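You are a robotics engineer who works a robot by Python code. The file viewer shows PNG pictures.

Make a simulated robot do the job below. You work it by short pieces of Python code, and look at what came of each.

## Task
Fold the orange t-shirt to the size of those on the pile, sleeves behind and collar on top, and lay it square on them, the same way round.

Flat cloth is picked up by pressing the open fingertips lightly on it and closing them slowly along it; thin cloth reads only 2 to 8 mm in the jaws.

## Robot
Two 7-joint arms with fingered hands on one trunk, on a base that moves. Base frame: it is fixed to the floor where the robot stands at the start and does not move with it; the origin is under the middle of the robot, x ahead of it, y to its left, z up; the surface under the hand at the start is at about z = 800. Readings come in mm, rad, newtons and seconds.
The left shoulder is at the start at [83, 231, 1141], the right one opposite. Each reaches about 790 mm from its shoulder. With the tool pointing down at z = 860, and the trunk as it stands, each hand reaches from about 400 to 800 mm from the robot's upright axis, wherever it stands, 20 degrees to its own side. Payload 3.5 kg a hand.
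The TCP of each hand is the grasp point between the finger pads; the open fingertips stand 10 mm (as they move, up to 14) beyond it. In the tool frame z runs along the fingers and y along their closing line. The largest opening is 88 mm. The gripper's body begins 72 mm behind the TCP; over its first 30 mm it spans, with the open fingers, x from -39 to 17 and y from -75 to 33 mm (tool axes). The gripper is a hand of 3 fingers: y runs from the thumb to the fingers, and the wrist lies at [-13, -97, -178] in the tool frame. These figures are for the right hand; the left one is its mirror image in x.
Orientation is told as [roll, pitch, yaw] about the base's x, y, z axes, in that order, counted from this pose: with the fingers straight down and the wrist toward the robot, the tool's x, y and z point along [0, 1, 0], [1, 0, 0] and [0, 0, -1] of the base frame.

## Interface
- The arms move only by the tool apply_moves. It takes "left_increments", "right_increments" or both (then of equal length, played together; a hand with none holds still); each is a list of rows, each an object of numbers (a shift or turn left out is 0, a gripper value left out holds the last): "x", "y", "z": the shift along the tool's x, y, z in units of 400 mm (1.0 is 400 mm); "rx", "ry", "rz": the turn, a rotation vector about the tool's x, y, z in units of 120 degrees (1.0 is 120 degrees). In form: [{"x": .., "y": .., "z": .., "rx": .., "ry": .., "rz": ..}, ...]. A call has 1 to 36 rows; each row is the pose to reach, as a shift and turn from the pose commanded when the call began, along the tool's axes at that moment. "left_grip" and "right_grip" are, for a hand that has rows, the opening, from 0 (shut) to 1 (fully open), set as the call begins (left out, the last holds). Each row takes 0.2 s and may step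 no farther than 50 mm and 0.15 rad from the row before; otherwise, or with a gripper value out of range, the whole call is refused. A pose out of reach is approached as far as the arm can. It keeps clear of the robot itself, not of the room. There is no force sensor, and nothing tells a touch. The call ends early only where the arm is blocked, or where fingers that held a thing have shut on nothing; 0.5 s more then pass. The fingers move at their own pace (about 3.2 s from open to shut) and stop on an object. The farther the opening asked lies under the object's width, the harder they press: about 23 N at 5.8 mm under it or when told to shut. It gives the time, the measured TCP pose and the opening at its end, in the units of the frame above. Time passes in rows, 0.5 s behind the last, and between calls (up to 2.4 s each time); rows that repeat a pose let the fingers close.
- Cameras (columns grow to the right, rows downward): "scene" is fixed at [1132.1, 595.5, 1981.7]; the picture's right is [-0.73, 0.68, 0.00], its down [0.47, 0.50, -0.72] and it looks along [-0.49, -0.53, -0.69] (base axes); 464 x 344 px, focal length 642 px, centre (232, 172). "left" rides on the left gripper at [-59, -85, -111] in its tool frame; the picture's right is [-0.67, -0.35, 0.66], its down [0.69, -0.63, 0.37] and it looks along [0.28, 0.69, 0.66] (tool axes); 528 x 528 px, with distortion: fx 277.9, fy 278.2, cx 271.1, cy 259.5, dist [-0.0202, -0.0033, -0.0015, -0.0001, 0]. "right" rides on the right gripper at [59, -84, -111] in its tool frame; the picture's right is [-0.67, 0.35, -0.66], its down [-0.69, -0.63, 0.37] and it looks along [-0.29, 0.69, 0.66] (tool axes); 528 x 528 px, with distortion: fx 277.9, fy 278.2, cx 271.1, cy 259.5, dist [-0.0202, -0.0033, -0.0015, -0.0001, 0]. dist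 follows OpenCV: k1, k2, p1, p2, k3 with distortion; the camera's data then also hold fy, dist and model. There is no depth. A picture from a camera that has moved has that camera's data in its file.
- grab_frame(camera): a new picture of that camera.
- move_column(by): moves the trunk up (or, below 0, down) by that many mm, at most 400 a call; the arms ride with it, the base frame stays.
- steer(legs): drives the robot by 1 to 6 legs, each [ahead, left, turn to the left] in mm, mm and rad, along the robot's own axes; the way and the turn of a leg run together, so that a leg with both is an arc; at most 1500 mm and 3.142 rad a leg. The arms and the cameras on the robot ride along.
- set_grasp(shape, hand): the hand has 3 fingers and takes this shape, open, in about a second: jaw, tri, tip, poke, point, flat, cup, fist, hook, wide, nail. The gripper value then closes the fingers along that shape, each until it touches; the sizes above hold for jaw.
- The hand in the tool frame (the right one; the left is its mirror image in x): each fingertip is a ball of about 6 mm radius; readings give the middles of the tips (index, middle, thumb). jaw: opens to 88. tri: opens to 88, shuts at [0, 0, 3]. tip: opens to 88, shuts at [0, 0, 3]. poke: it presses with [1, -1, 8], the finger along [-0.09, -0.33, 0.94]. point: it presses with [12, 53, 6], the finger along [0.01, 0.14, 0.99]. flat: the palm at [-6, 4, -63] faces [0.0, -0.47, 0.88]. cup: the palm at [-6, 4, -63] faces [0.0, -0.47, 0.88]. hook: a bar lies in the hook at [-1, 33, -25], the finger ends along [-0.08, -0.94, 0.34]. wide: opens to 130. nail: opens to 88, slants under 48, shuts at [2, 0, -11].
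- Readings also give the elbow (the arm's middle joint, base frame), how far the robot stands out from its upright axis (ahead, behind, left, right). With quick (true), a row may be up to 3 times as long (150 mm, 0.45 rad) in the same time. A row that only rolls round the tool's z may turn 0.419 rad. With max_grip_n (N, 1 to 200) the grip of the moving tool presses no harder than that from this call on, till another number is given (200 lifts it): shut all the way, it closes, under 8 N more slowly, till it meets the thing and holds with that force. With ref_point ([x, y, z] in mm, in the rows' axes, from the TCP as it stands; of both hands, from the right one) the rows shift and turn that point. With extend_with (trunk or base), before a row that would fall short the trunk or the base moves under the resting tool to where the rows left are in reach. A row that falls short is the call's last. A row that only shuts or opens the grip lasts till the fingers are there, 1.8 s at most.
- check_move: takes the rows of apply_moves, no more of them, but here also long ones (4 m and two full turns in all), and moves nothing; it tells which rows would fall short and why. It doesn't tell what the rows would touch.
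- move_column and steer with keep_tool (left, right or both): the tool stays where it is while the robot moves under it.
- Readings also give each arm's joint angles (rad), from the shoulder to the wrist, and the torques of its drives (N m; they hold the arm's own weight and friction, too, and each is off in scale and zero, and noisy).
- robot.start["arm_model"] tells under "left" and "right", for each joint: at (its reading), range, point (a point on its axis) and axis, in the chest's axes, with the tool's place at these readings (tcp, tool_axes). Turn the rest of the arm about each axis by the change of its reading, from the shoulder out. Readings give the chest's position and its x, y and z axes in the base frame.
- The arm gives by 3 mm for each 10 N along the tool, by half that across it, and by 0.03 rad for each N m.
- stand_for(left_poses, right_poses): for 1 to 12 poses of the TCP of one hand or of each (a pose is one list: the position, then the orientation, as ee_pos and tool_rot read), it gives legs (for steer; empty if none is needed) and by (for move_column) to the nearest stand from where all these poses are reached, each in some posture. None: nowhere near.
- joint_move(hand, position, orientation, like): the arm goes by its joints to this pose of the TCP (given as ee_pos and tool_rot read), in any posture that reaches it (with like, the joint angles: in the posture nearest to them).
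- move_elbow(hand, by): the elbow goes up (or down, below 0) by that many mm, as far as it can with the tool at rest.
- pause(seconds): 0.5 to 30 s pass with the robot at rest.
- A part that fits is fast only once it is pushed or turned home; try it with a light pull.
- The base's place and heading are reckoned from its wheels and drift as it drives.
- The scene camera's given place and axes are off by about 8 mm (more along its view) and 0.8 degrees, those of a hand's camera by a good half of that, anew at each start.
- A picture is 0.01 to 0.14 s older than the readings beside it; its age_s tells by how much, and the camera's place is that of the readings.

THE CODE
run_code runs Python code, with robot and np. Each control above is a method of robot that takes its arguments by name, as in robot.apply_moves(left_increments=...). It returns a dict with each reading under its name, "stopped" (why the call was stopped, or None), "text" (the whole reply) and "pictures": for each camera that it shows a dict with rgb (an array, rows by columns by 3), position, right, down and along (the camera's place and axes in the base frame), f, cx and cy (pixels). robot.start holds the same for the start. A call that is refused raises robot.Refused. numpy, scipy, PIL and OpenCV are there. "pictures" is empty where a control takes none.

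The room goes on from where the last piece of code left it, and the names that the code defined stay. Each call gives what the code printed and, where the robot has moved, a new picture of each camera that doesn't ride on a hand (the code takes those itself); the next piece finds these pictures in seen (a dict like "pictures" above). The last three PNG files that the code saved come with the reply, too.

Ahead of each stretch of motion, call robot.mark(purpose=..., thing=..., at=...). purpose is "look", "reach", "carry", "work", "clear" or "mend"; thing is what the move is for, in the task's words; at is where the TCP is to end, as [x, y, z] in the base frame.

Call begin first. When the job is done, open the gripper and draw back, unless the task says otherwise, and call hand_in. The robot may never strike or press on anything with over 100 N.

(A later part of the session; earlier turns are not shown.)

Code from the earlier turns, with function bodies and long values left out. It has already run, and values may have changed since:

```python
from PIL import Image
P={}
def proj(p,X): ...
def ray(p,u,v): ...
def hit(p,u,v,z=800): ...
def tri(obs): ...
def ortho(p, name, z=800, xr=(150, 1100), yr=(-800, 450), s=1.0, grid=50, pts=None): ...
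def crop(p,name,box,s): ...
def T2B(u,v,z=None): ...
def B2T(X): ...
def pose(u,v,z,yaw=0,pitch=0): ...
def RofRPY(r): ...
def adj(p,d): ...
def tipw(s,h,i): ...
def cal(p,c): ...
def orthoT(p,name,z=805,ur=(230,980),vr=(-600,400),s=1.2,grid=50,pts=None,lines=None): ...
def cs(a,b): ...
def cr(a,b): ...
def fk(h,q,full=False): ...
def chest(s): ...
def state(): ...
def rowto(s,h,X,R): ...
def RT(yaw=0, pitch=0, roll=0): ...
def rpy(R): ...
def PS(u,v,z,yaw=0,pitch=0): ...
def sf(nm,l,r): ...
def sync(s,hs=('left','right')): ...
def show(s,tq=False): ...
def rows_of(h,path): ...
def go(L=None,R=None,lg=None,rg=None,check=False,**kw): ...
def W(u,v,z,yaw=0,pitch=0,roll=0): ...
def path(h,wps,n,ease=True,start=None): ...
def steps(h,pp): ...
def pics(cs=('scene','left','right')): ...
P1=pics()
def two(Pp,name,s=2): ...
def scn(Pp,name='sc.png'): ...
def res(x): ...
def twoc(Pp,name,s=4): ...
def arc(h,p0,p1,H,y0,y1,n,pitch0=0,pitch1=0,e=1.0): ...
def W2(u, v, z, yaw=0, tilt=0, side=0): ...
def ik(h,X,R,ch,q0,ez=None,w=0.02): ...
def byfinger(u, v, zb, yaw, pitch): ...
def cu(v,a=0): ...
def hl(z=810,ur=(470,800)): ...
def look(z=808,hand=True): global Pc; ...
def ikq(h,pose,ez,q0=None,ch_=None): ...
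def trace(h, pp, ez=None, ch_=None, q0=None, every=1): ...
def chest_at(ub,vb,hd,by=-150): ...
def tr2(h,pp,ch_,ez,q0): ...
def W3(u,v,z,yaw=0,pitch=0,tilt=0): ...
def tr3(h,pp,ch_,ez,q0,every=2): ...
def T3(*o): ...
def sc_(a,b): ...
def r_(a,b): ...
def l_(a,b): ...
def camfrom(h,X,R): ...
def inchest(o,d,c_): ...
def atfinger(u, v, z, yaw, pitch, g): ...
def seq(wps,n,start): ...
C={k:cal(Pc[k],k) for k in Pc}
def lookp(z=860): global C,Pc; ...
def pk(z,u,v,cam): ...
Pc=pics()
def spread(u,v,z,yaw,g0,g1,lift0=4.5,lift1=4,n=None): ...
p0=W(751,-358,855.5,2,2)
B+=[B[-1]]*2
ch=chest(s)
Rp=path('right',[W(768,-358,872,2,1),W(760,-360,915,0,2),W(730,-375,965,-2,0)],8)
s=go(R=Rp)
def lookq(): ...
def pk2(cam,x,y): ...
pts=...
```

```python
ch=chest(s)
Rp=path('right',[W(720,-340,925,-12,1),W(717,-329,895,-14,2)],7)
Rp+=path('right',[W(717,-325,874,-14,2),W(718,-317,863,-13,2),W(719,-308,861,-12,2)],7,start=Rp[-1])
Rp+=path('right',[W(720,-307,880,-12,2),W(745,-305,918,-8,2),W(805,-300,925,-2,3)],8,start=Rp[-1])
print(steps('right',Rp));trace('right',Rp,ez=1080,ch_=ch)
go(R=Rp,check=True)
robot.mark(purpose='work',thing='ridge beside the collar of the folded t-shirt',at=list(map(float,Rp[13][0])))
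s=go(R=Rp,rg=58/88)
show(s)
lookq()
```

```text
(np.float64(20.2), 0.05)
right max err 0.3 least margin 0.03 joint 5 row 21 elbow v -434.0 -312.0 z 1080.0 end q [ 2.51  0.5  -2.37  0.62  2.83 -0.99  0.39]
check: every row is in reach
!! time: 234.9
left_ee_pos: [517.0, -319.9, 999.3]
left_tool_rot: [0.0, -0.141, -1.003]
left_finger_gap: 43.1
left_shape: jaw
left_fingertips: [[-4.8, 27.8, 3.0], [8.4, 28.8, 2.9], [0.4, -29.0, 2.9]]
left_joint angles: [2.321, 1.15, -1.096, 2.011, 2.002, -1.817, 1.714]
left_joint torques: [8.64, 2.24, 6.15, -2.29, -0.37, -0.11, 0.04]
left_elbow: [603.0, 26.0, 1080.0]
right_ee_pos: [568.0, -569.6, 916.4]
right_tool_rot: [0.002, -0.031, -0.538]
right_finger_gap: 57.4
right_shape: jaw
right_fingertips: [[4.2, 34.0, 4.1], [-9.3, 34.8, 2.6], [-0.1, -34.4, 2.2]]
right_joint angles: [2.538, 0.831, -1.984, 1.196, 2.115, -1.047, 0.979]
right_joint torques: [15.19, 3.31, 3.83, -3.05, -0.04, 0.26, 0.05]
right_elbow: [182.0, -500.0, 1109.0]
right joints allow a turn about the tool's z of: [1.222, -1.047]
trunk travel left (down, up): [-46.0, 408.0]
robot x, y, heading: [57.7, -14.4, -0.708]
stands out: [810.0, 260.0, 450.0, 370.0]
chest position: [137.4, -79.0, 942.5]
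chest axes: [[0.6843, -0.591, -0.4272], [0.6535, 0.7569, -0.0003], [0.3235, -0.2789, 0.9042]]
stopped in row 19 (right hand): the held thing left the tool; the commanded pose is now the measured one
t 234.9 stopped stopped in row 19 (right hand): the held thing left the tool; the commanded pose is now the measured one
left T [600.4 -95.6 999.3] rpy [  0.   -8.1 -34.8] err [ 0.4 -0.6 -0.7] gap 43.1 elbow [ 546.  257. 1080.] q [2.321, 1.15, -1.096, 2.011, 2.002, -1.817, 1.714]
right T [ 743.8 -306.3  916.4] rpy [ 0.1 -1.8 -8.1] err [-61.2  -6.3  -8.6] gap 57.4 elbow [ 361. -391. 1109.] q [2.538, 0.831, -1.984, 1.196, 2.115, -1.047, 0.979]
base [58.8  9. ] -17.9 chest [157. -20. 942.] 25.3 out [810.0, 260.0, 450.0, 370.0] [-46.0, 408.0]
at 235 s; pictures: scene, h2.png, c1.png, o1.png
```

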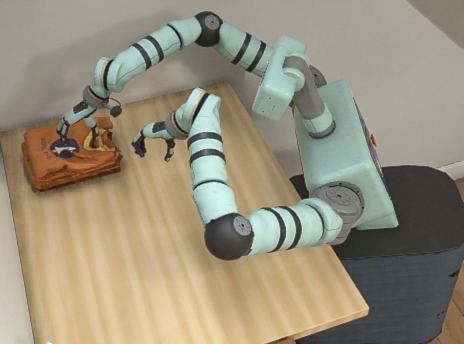

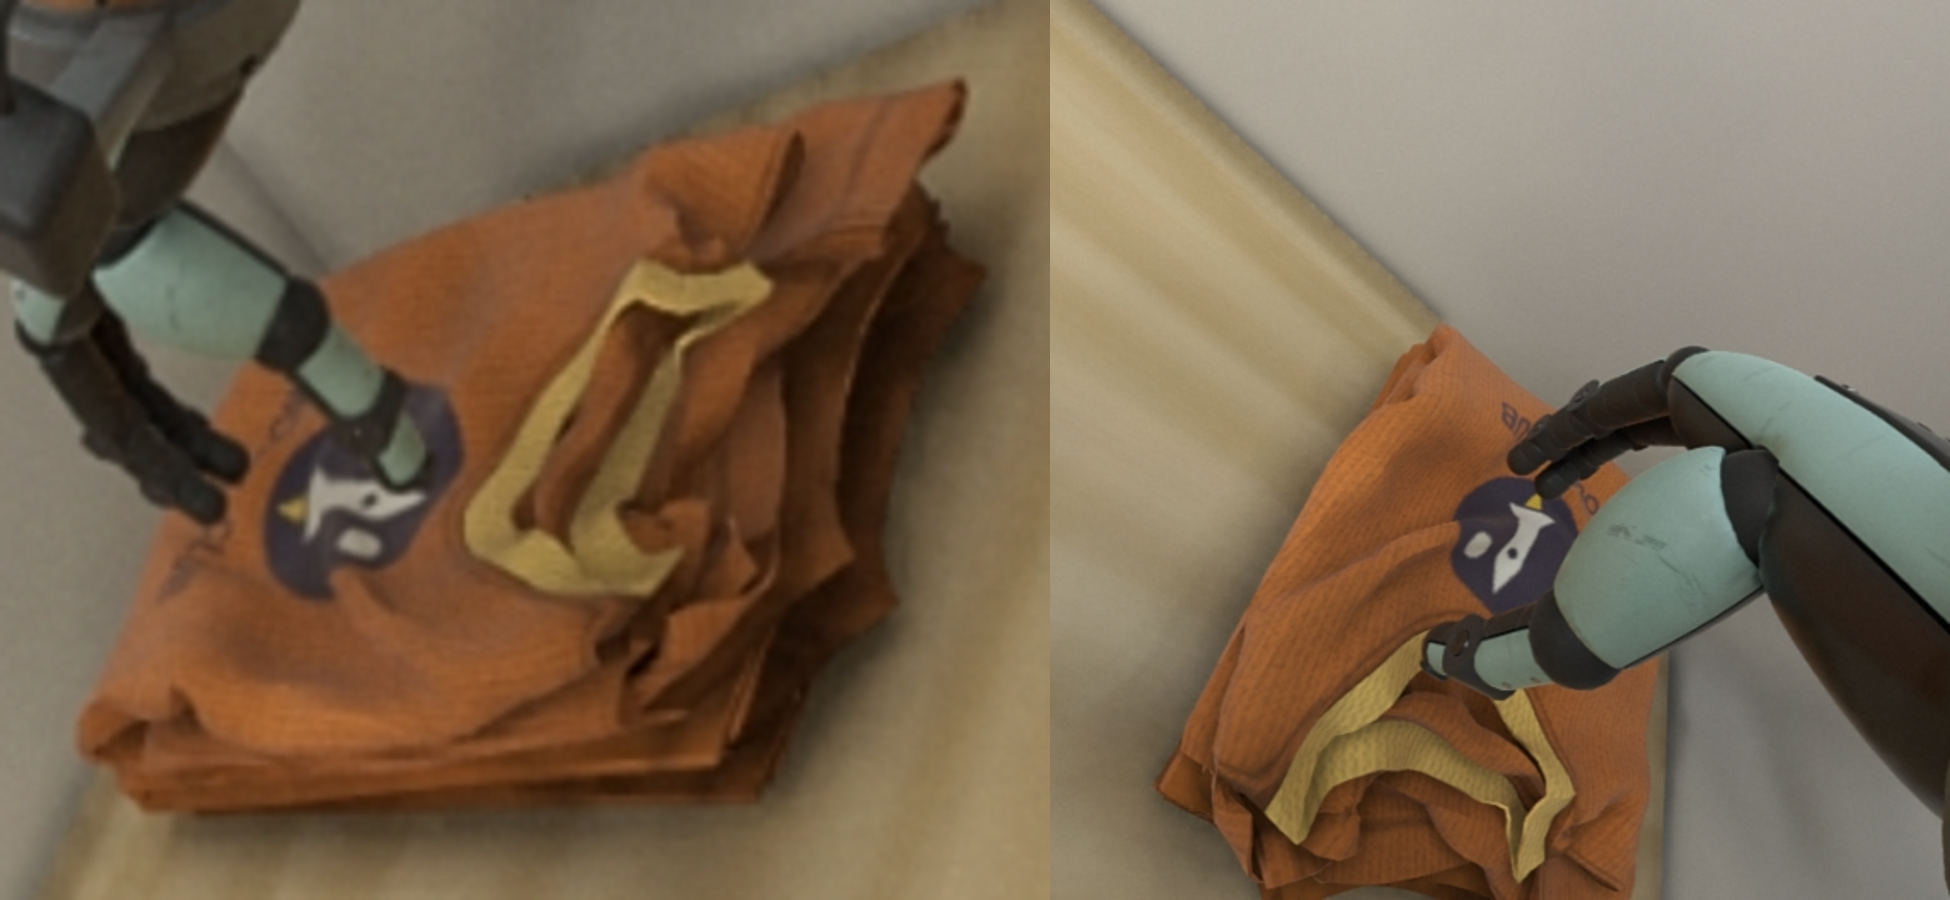

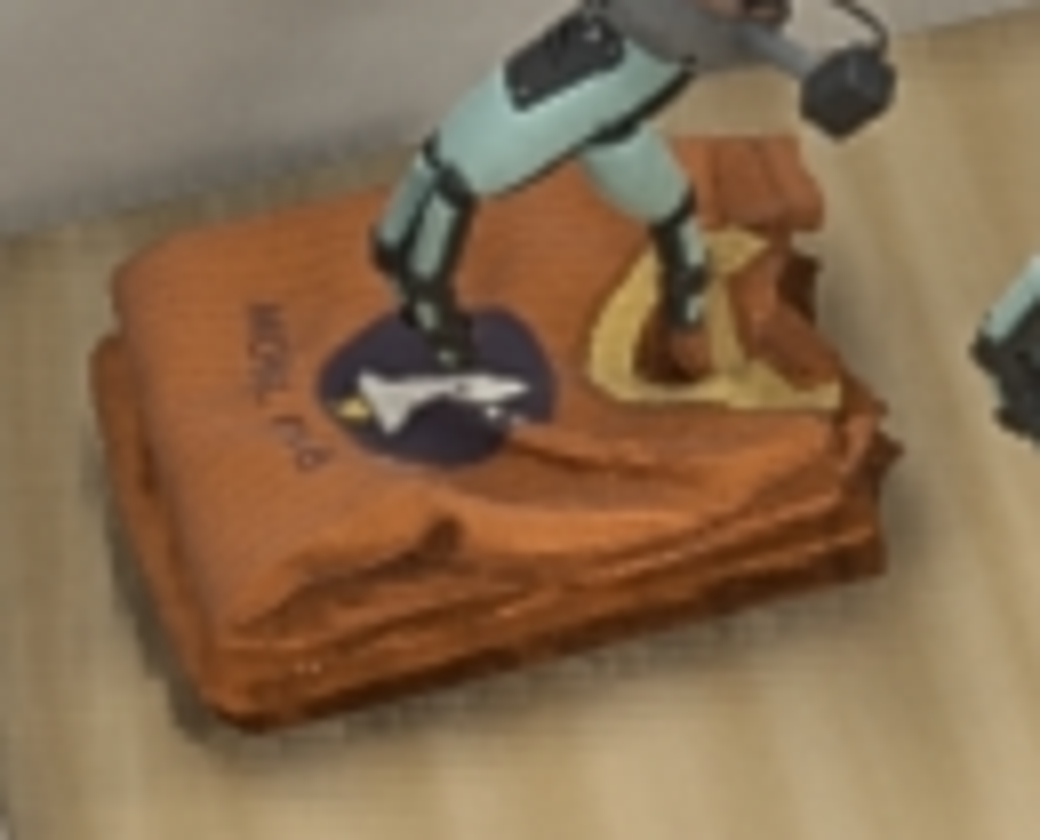

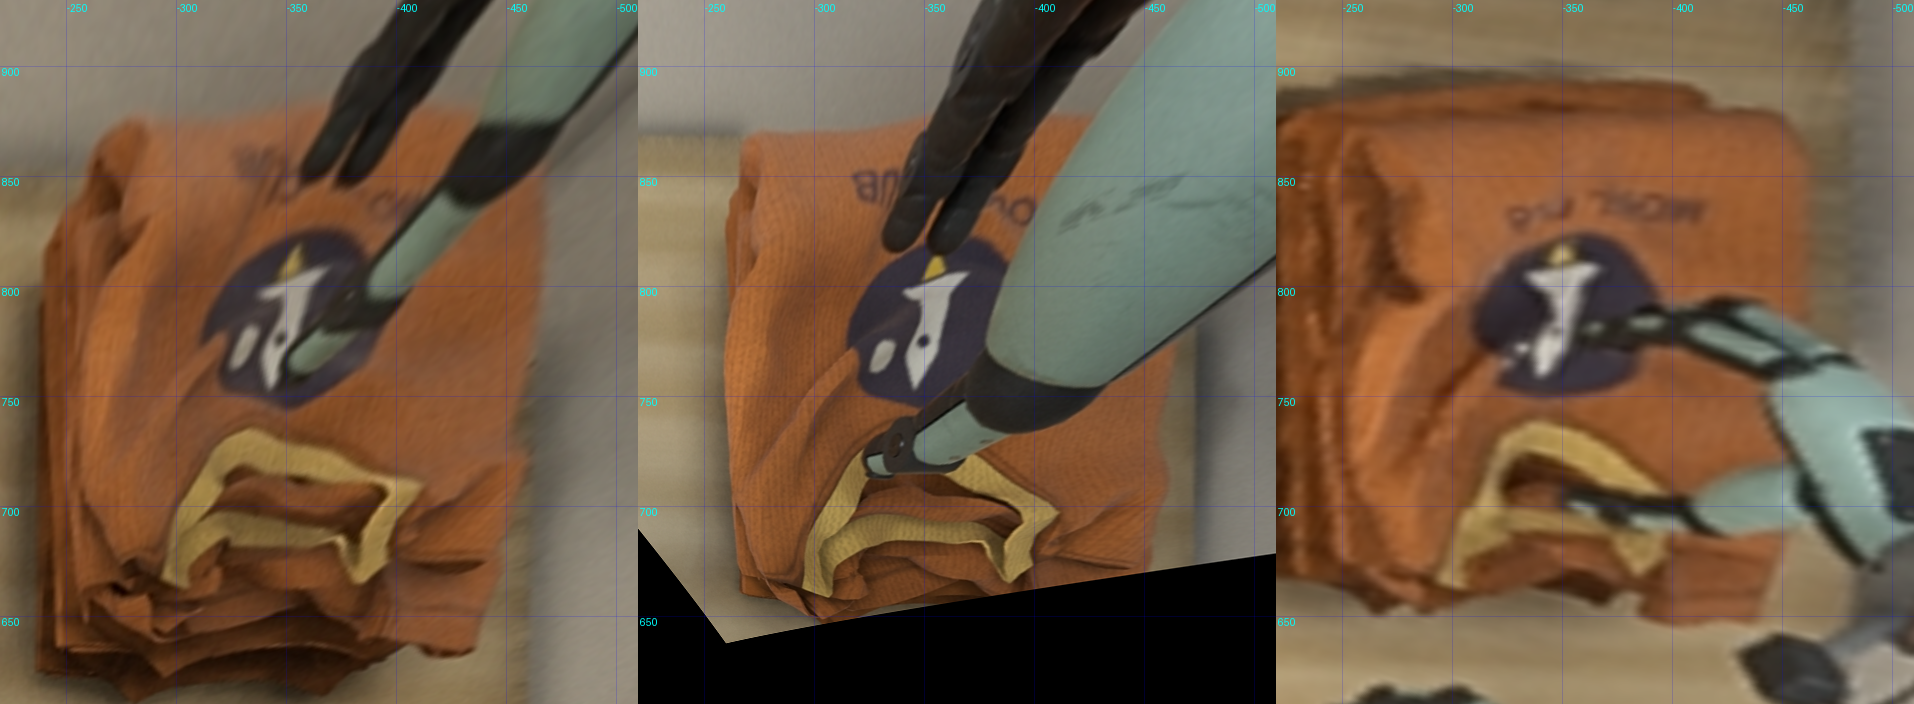

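```python
sync(s,('right',));ch=chest(s)
Rp=path('right',[W(795,-301,918,-3,3),W(818,-299,895,0,3),W(820,-298,862,0,2)],10)
Rp+=[Rp[-1]]
Rp+=path('right',[W(819,-300,890,0,2),W(790,-345,918,1,2),W(742,-402,915,3,1)],11,start=Rp[-1])
print(steps('right',Rp));trace('right',Rp,ez=1050,ch_=ch)
go(R=Rp,check=True)
robot.mark(purpose='work',thing='far left corner of the folded t-shirt',at=list(map(float,Rp[9][0])))
s=go(R=Rp)
if s['stopped']: sync(s,('right',))
show(s)
lookq()
```

```text
(np.float64(21.6), 0.025)
right max err 4.4 least margin 0.03 joint 5 row 6 elbow v -444.0 -308.0 z 1048.0 end q [ 2.26  0.98 -1.59  1.    2.15 -1.2   0.48]
check: every row is in reach
t 239.9 stopped None
left T [600.2 -95.8 999.7] rpy [  0.   -8.1 -34.8] err [ 0.2 -0.8 -0.3] gap 43.1 elbow [ 546.  257. 1080.] q [2.323, 1.15, -1.096, 2.011, 2.004, -1.817, 1.714]
right T [ 741.8 -402.3  915. ] rpy [ 0.  -1.1  2.8] err [-0.2 -0.3  0. ] gap 57.8 elbow [ 350. -438. 1070.] q [2.361, 0.974, -1.789, 1.012, 2.267, -1.114, 0.44]
base [58.8  9. ] -17.9 chest [157. -20. 942.] 25.3 out [840.0, 260.0, 450.0, 410.0] [-46.0, 408.0]
at 240 s; pictures: scene, h2.png, c1.png, o1.png
```

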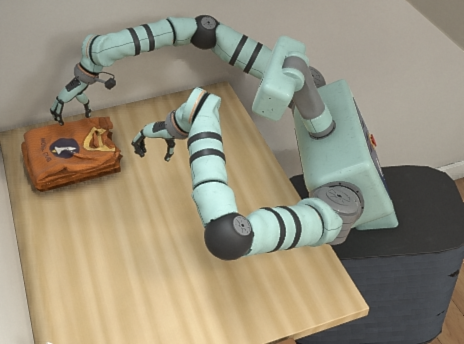

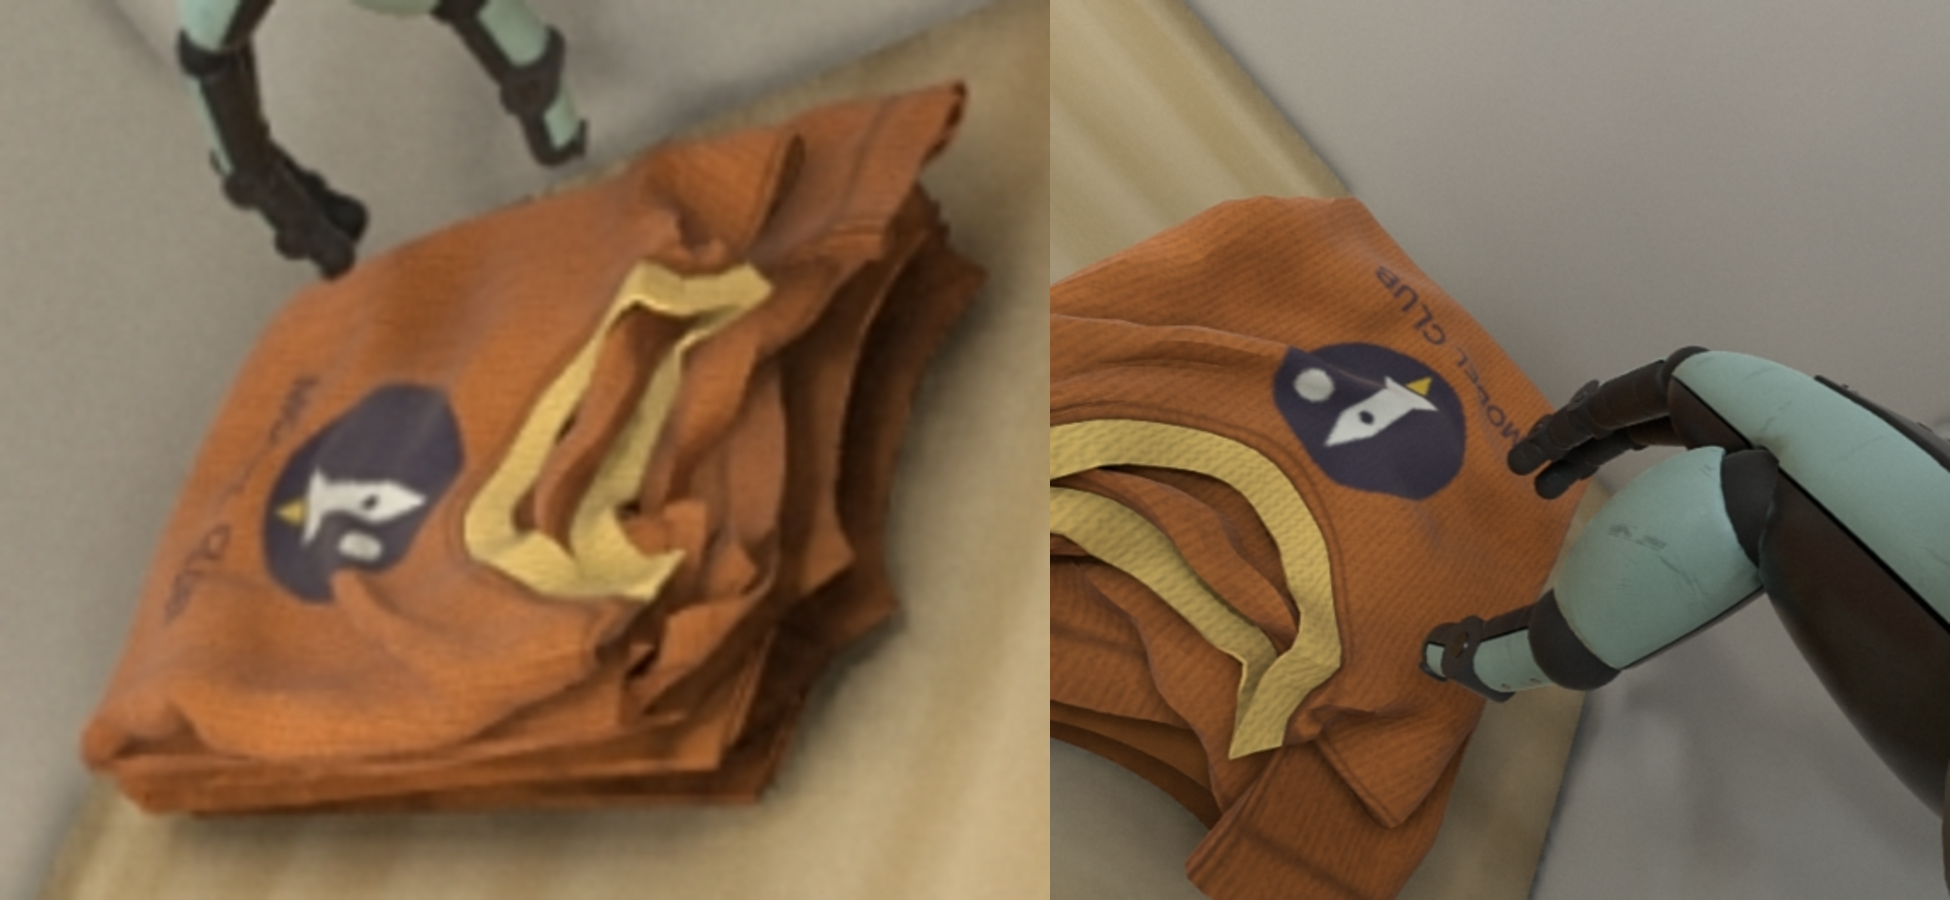

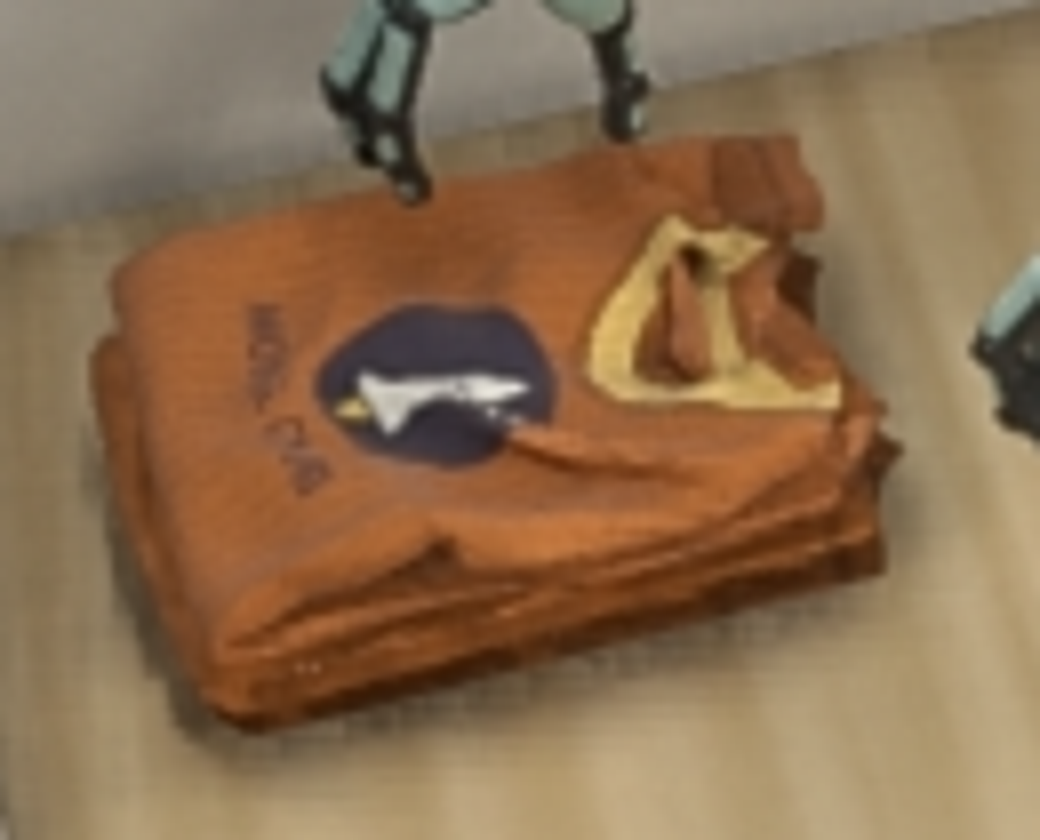

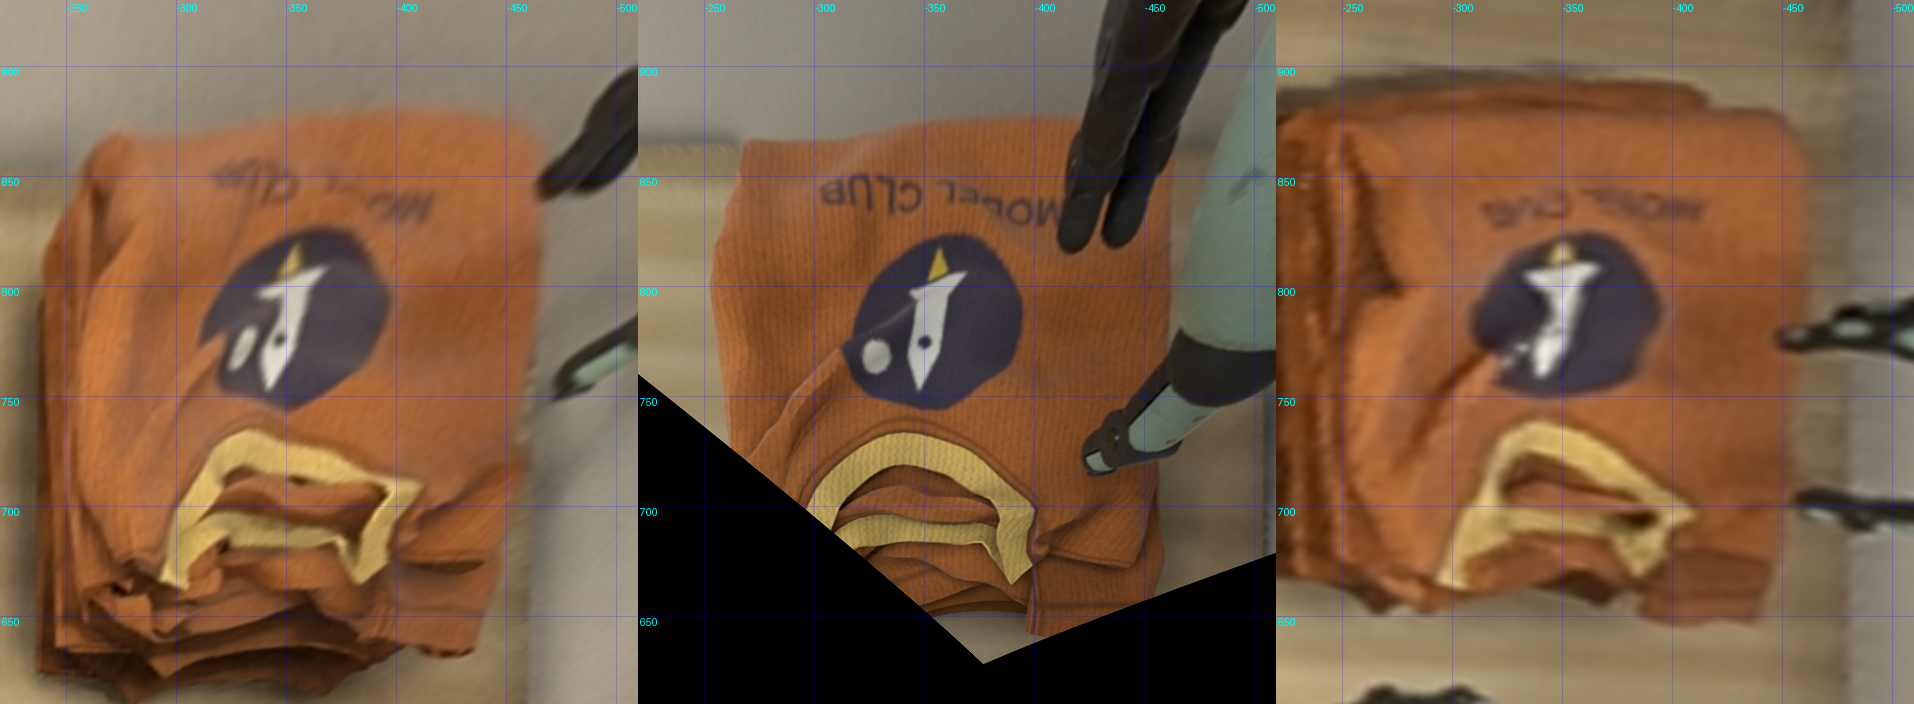

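```python
ch=chest(s)
Rp=path('right',[W(735,-404,880,3,1),W(734,-406,862,3,1)],5)
Rp+=path('right',[W(733,-424,861,4,1)],5,start=Rp[-1])
Rp+=path('right',[W(733,-424,885,4,1),W(725,-400,935,0,-1),W(718,-380,975,-3,-3)],8,start=Rp[-1])
print(steps('right',Rp));trace('right',Rp,ez=1045,ch_=ch)
go(R=Rp,check=True)
robot.mark(purpose='work',thing='right shoulder of the folded t-shirt',at=list(map(float,Rp[9][0])))
s=go(R=Rp)
if s['stopped']: sync(s,('right',))
show(s)
lookq()
```

```text
(np.float64(20.1), 0.027)
right max err 0 least margin 0.66 joint 5 row 9 elbow v -460.0 -435.0 z 1045.0 end q [ 2.21  0.92 -1.17  0.98  2.   -1.68  0.82]
check: every row is in reach
t 243.9 stopped None
left T [600.  -95.5 999.5] rpy [  0.   -8.1 -34.8] err [ 0.  -0.5 -0.5] gap 43.1 elbow [ 546.  257. 1080.] q [2.321, 1.15, -1.096, 2.011, 2.002, -1.817, 1.714]
right T [ 717.1 -380.6  975.7] rpy [ 0.   3.2 -3.1] err [-0.9 -0.6  0.7] gap 56.1 elbow [ 344. -419. 1104.] q [2.503, 0.942, -1.812, 0.988, 2.346, -1.361, 0.663]
base [58.8  9. ] -17.9 chest [157. -20. 942.] 25.3 out [810.0, 260.0, 450.0, 400.0] [-46.0, 408.0]
at 244 s; pictures: scene, h2.png, c1.png, o1.png
```

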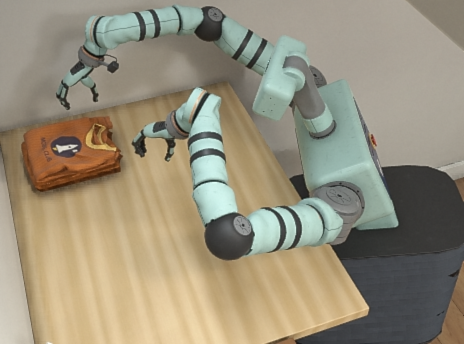

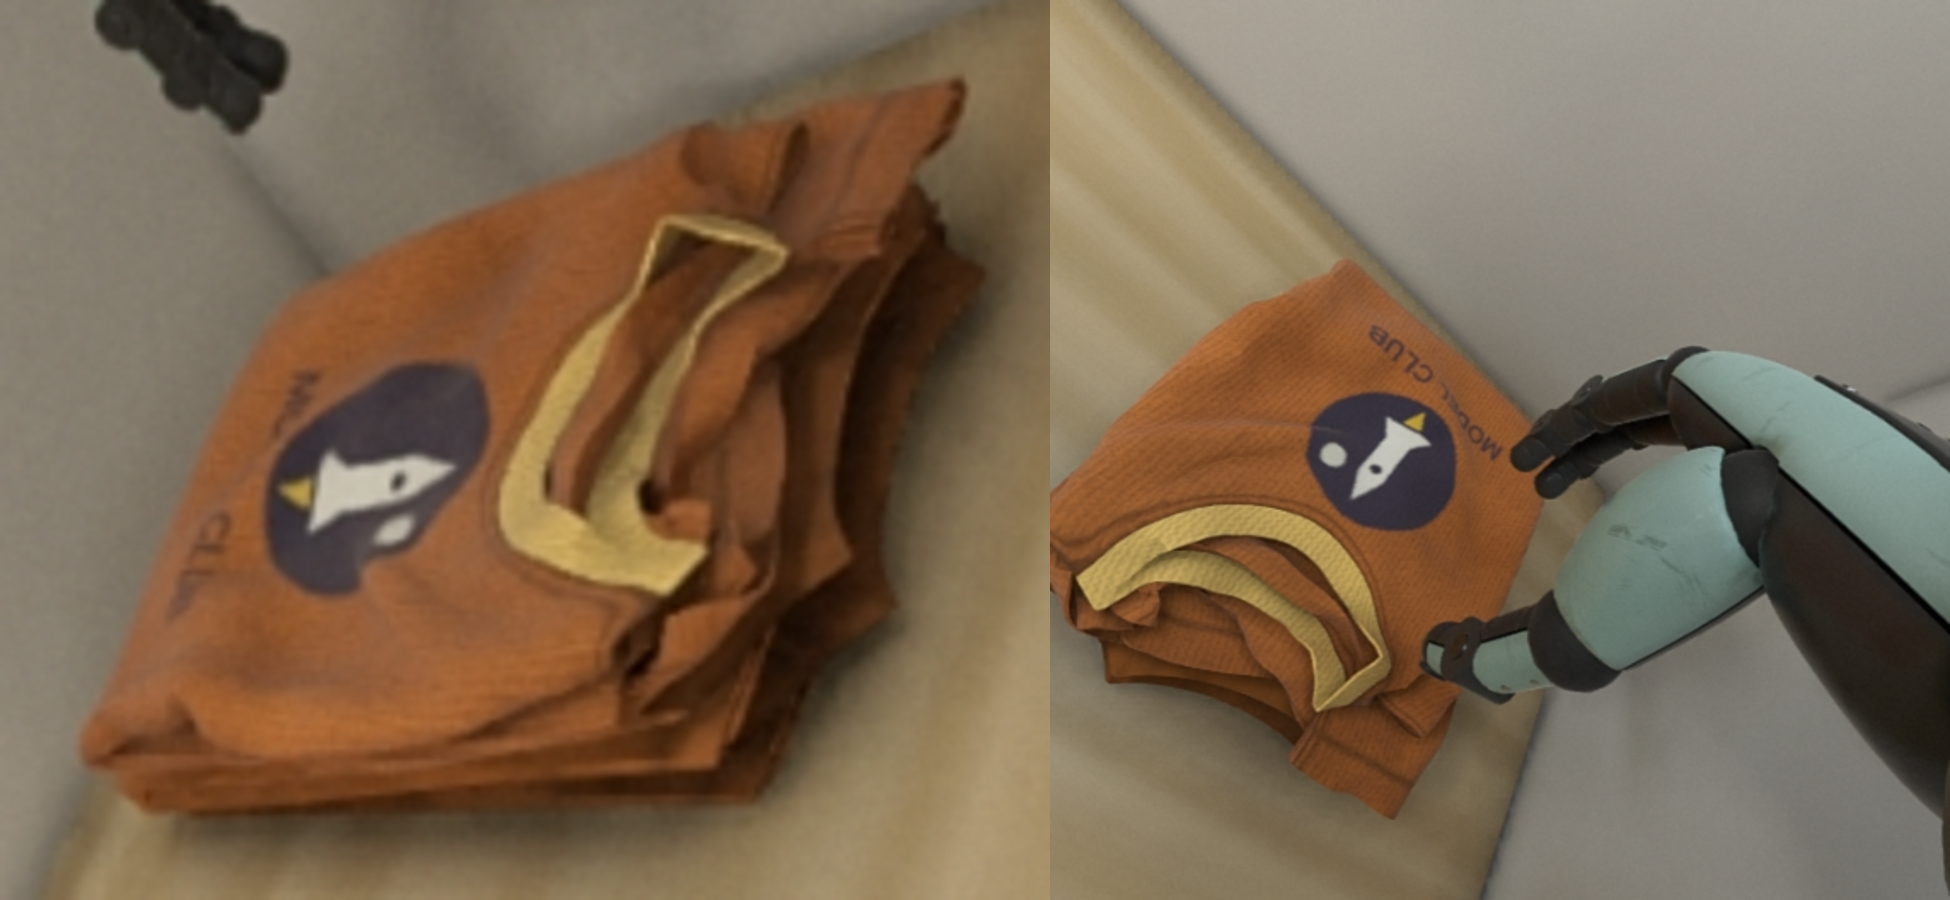

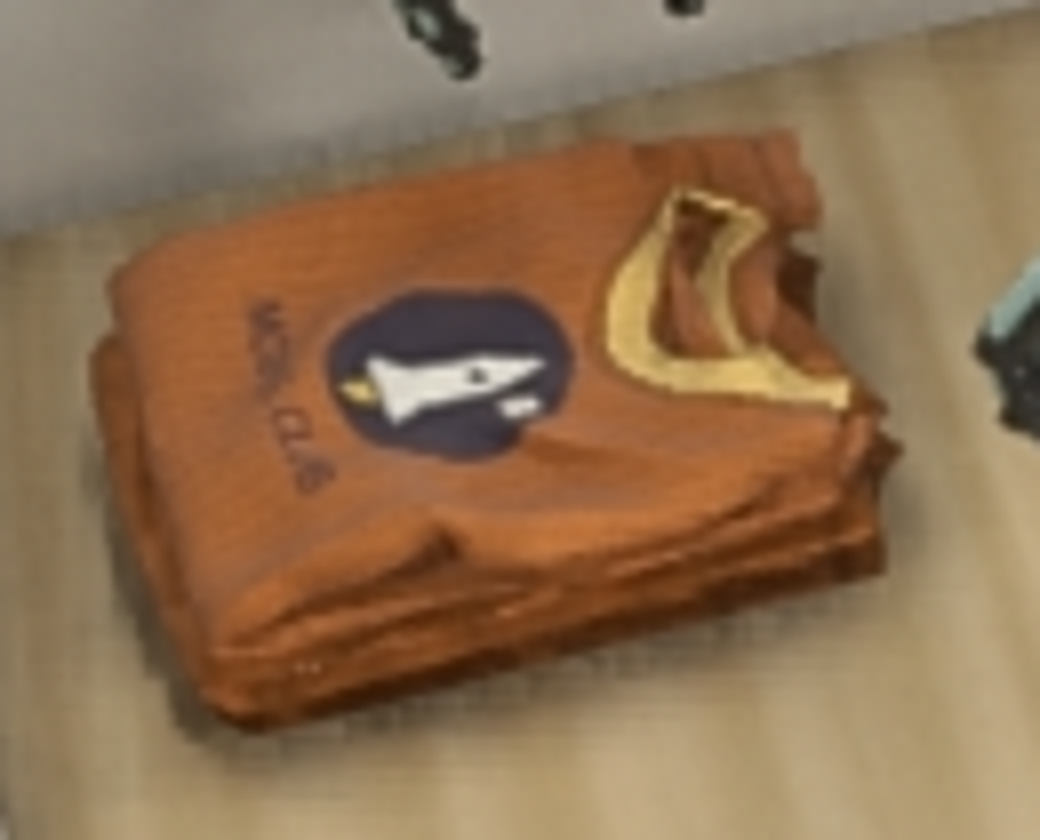

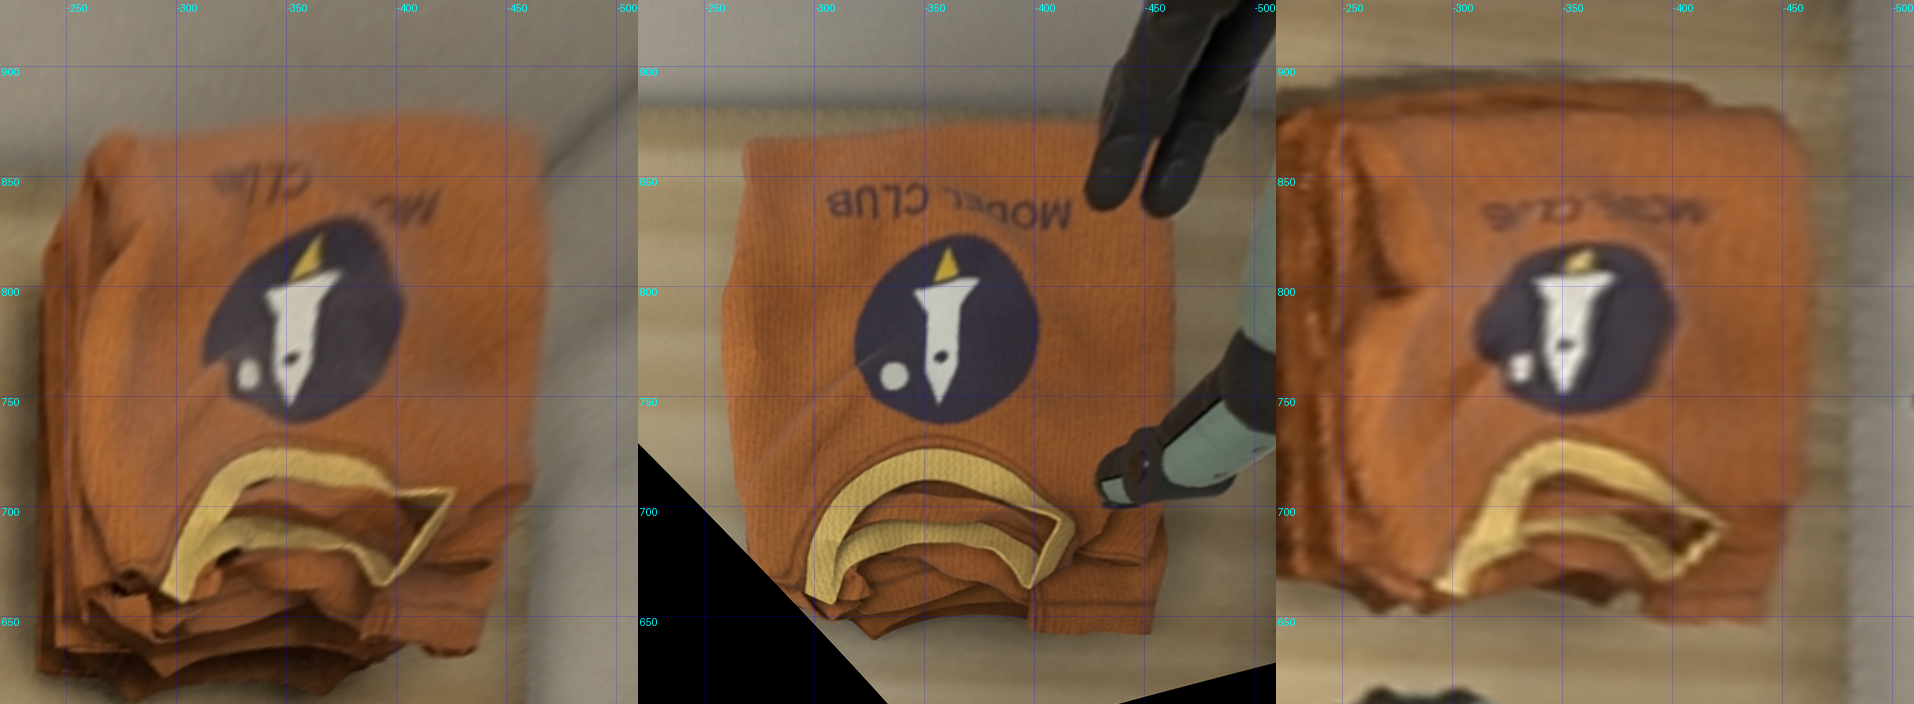

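```python
ch=chest(s)
Rp=path('right',[W(690,-350,1015,-6,-3),W(645,-305,1045,-10,-3)],8)
Lp=path('left',[W(592,-70,1020,-35,10)],8)
print(steps('right',Rp));trace('right',Rp,ch_=ch);trace('left',Lp,ch_=ch)
o=go(Lp,Rp,check=True)
robot.mark(purpose='clear',thing='folded orange t-shirt on the pile',at=list(map(float,Rp[-1][0])))
s=go(Lp,Rp,lg=1,rg=1)
show(s)
Pc=pics();C={k:cal(Pc[k],k) for k in Pc}
scn(Pc)
a=orthoT(cal(P1['right'],'right'),None,z=846,ur=(610,930),vr=(-510,-220),s=2.2)
b=orthoT(C['right'],None,z=862,ur=(610,930),vr=(-510,-220),s=2.2)
c=orthoT(cal(P['scene'],'scene'),None,z=846,ur=(610,930),vr=(-510,-220),s=2.2)
d=orthoT(C['scene'],None,z=862,ur=(610,930),vr=(-510,-220),s=2.2)
Image.fromarray(np.vstack([np.hstack([np.array(a),np.array(b)]),np.hstack([np.array(c),np.array(d)])])).save('o1.png')
two(Pc,'h2.png',1.6)
```

```text
(np.float64(19.3), 0.02)
right max err 0 least margin 0.47 joint 1 row 0 elbow v -435.0 -420.0 z 1104.0 end q [ 2.45  1.02 -1.31  1.32  2.19 -1.87  1.33]
left max err 0 least margin 0.46 joint 4 row 6 elbow v 259.0 279.0 z 1080.0 end q [ 2.32  1.23 -1.04  2.06  2.05 -1.84  1.7 ]
check: every row is in reach
t 246.1 stopped None
left T [ 592.1  -71.  1018.9] rpy [ -0.1 -10.  -34.7] err [ 0.1 -1.  -1.1] gap 82.8 elbow [ 535.  281. 1086.] q [2.347, 1.236, -1.063, 2.063, 2.051, -1.826, 1.705]
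right T [ 644.5 -305.4 1044.5] rpy [-0.2  3.2 -9.9] err [-0.5 -0.4 -0.5] gap 85.5 elbow [ 304. -420. 1147.] q [2.691, 1.026, -1.71, 1.323, 2.313, -1.618, 1.187]
base [58.8  9. ] -17.9 chest [157. -20. 942.] 25.3 out [720.0, 260.0, 470.0, 410.0] [-46.0, 408.0]
at 246 s; pictures: scene, sc.png, o1.png, h2.png
```

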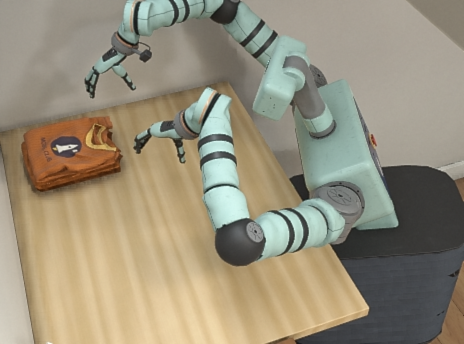

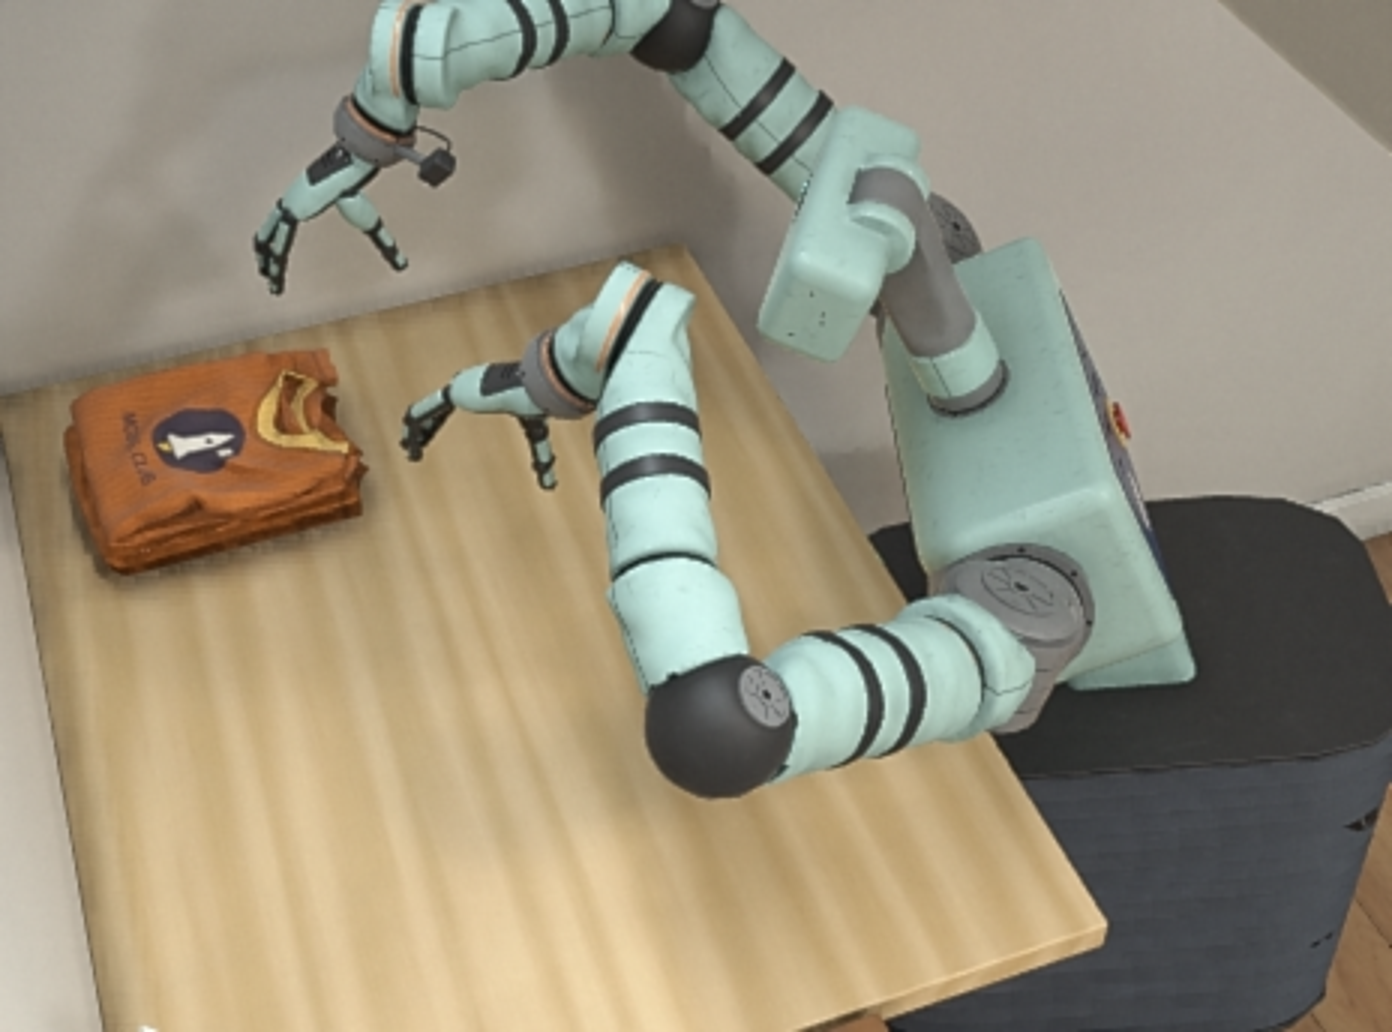

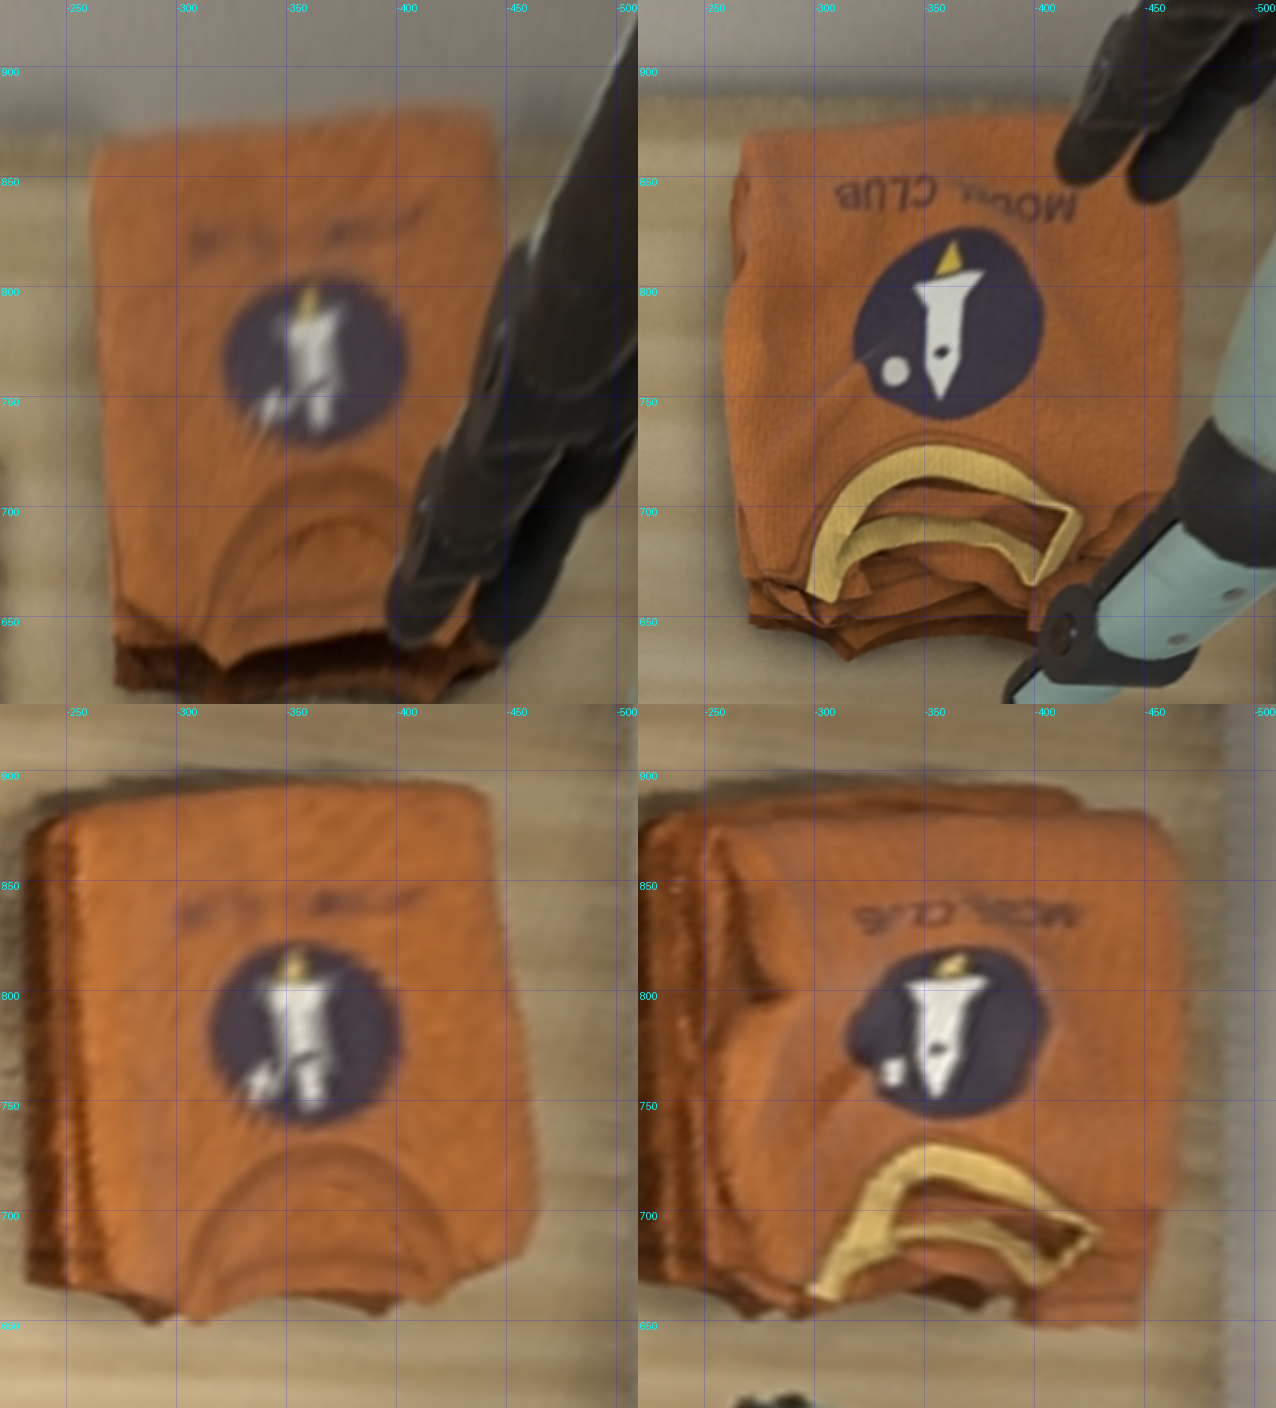

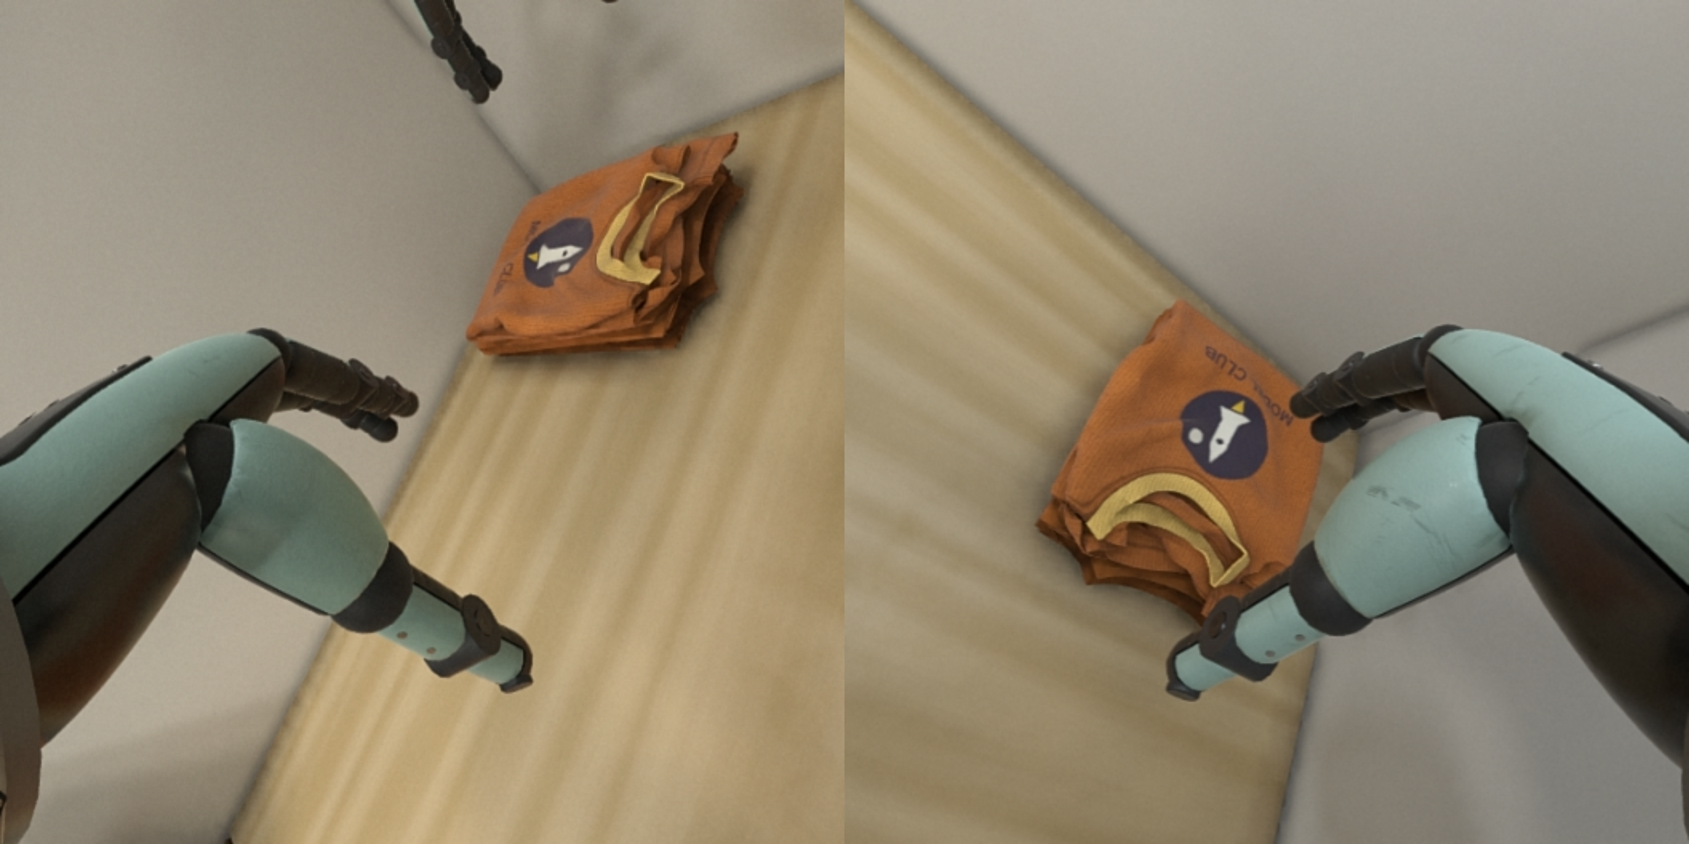

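Request:
hand_in()

```text
Handed in.
```

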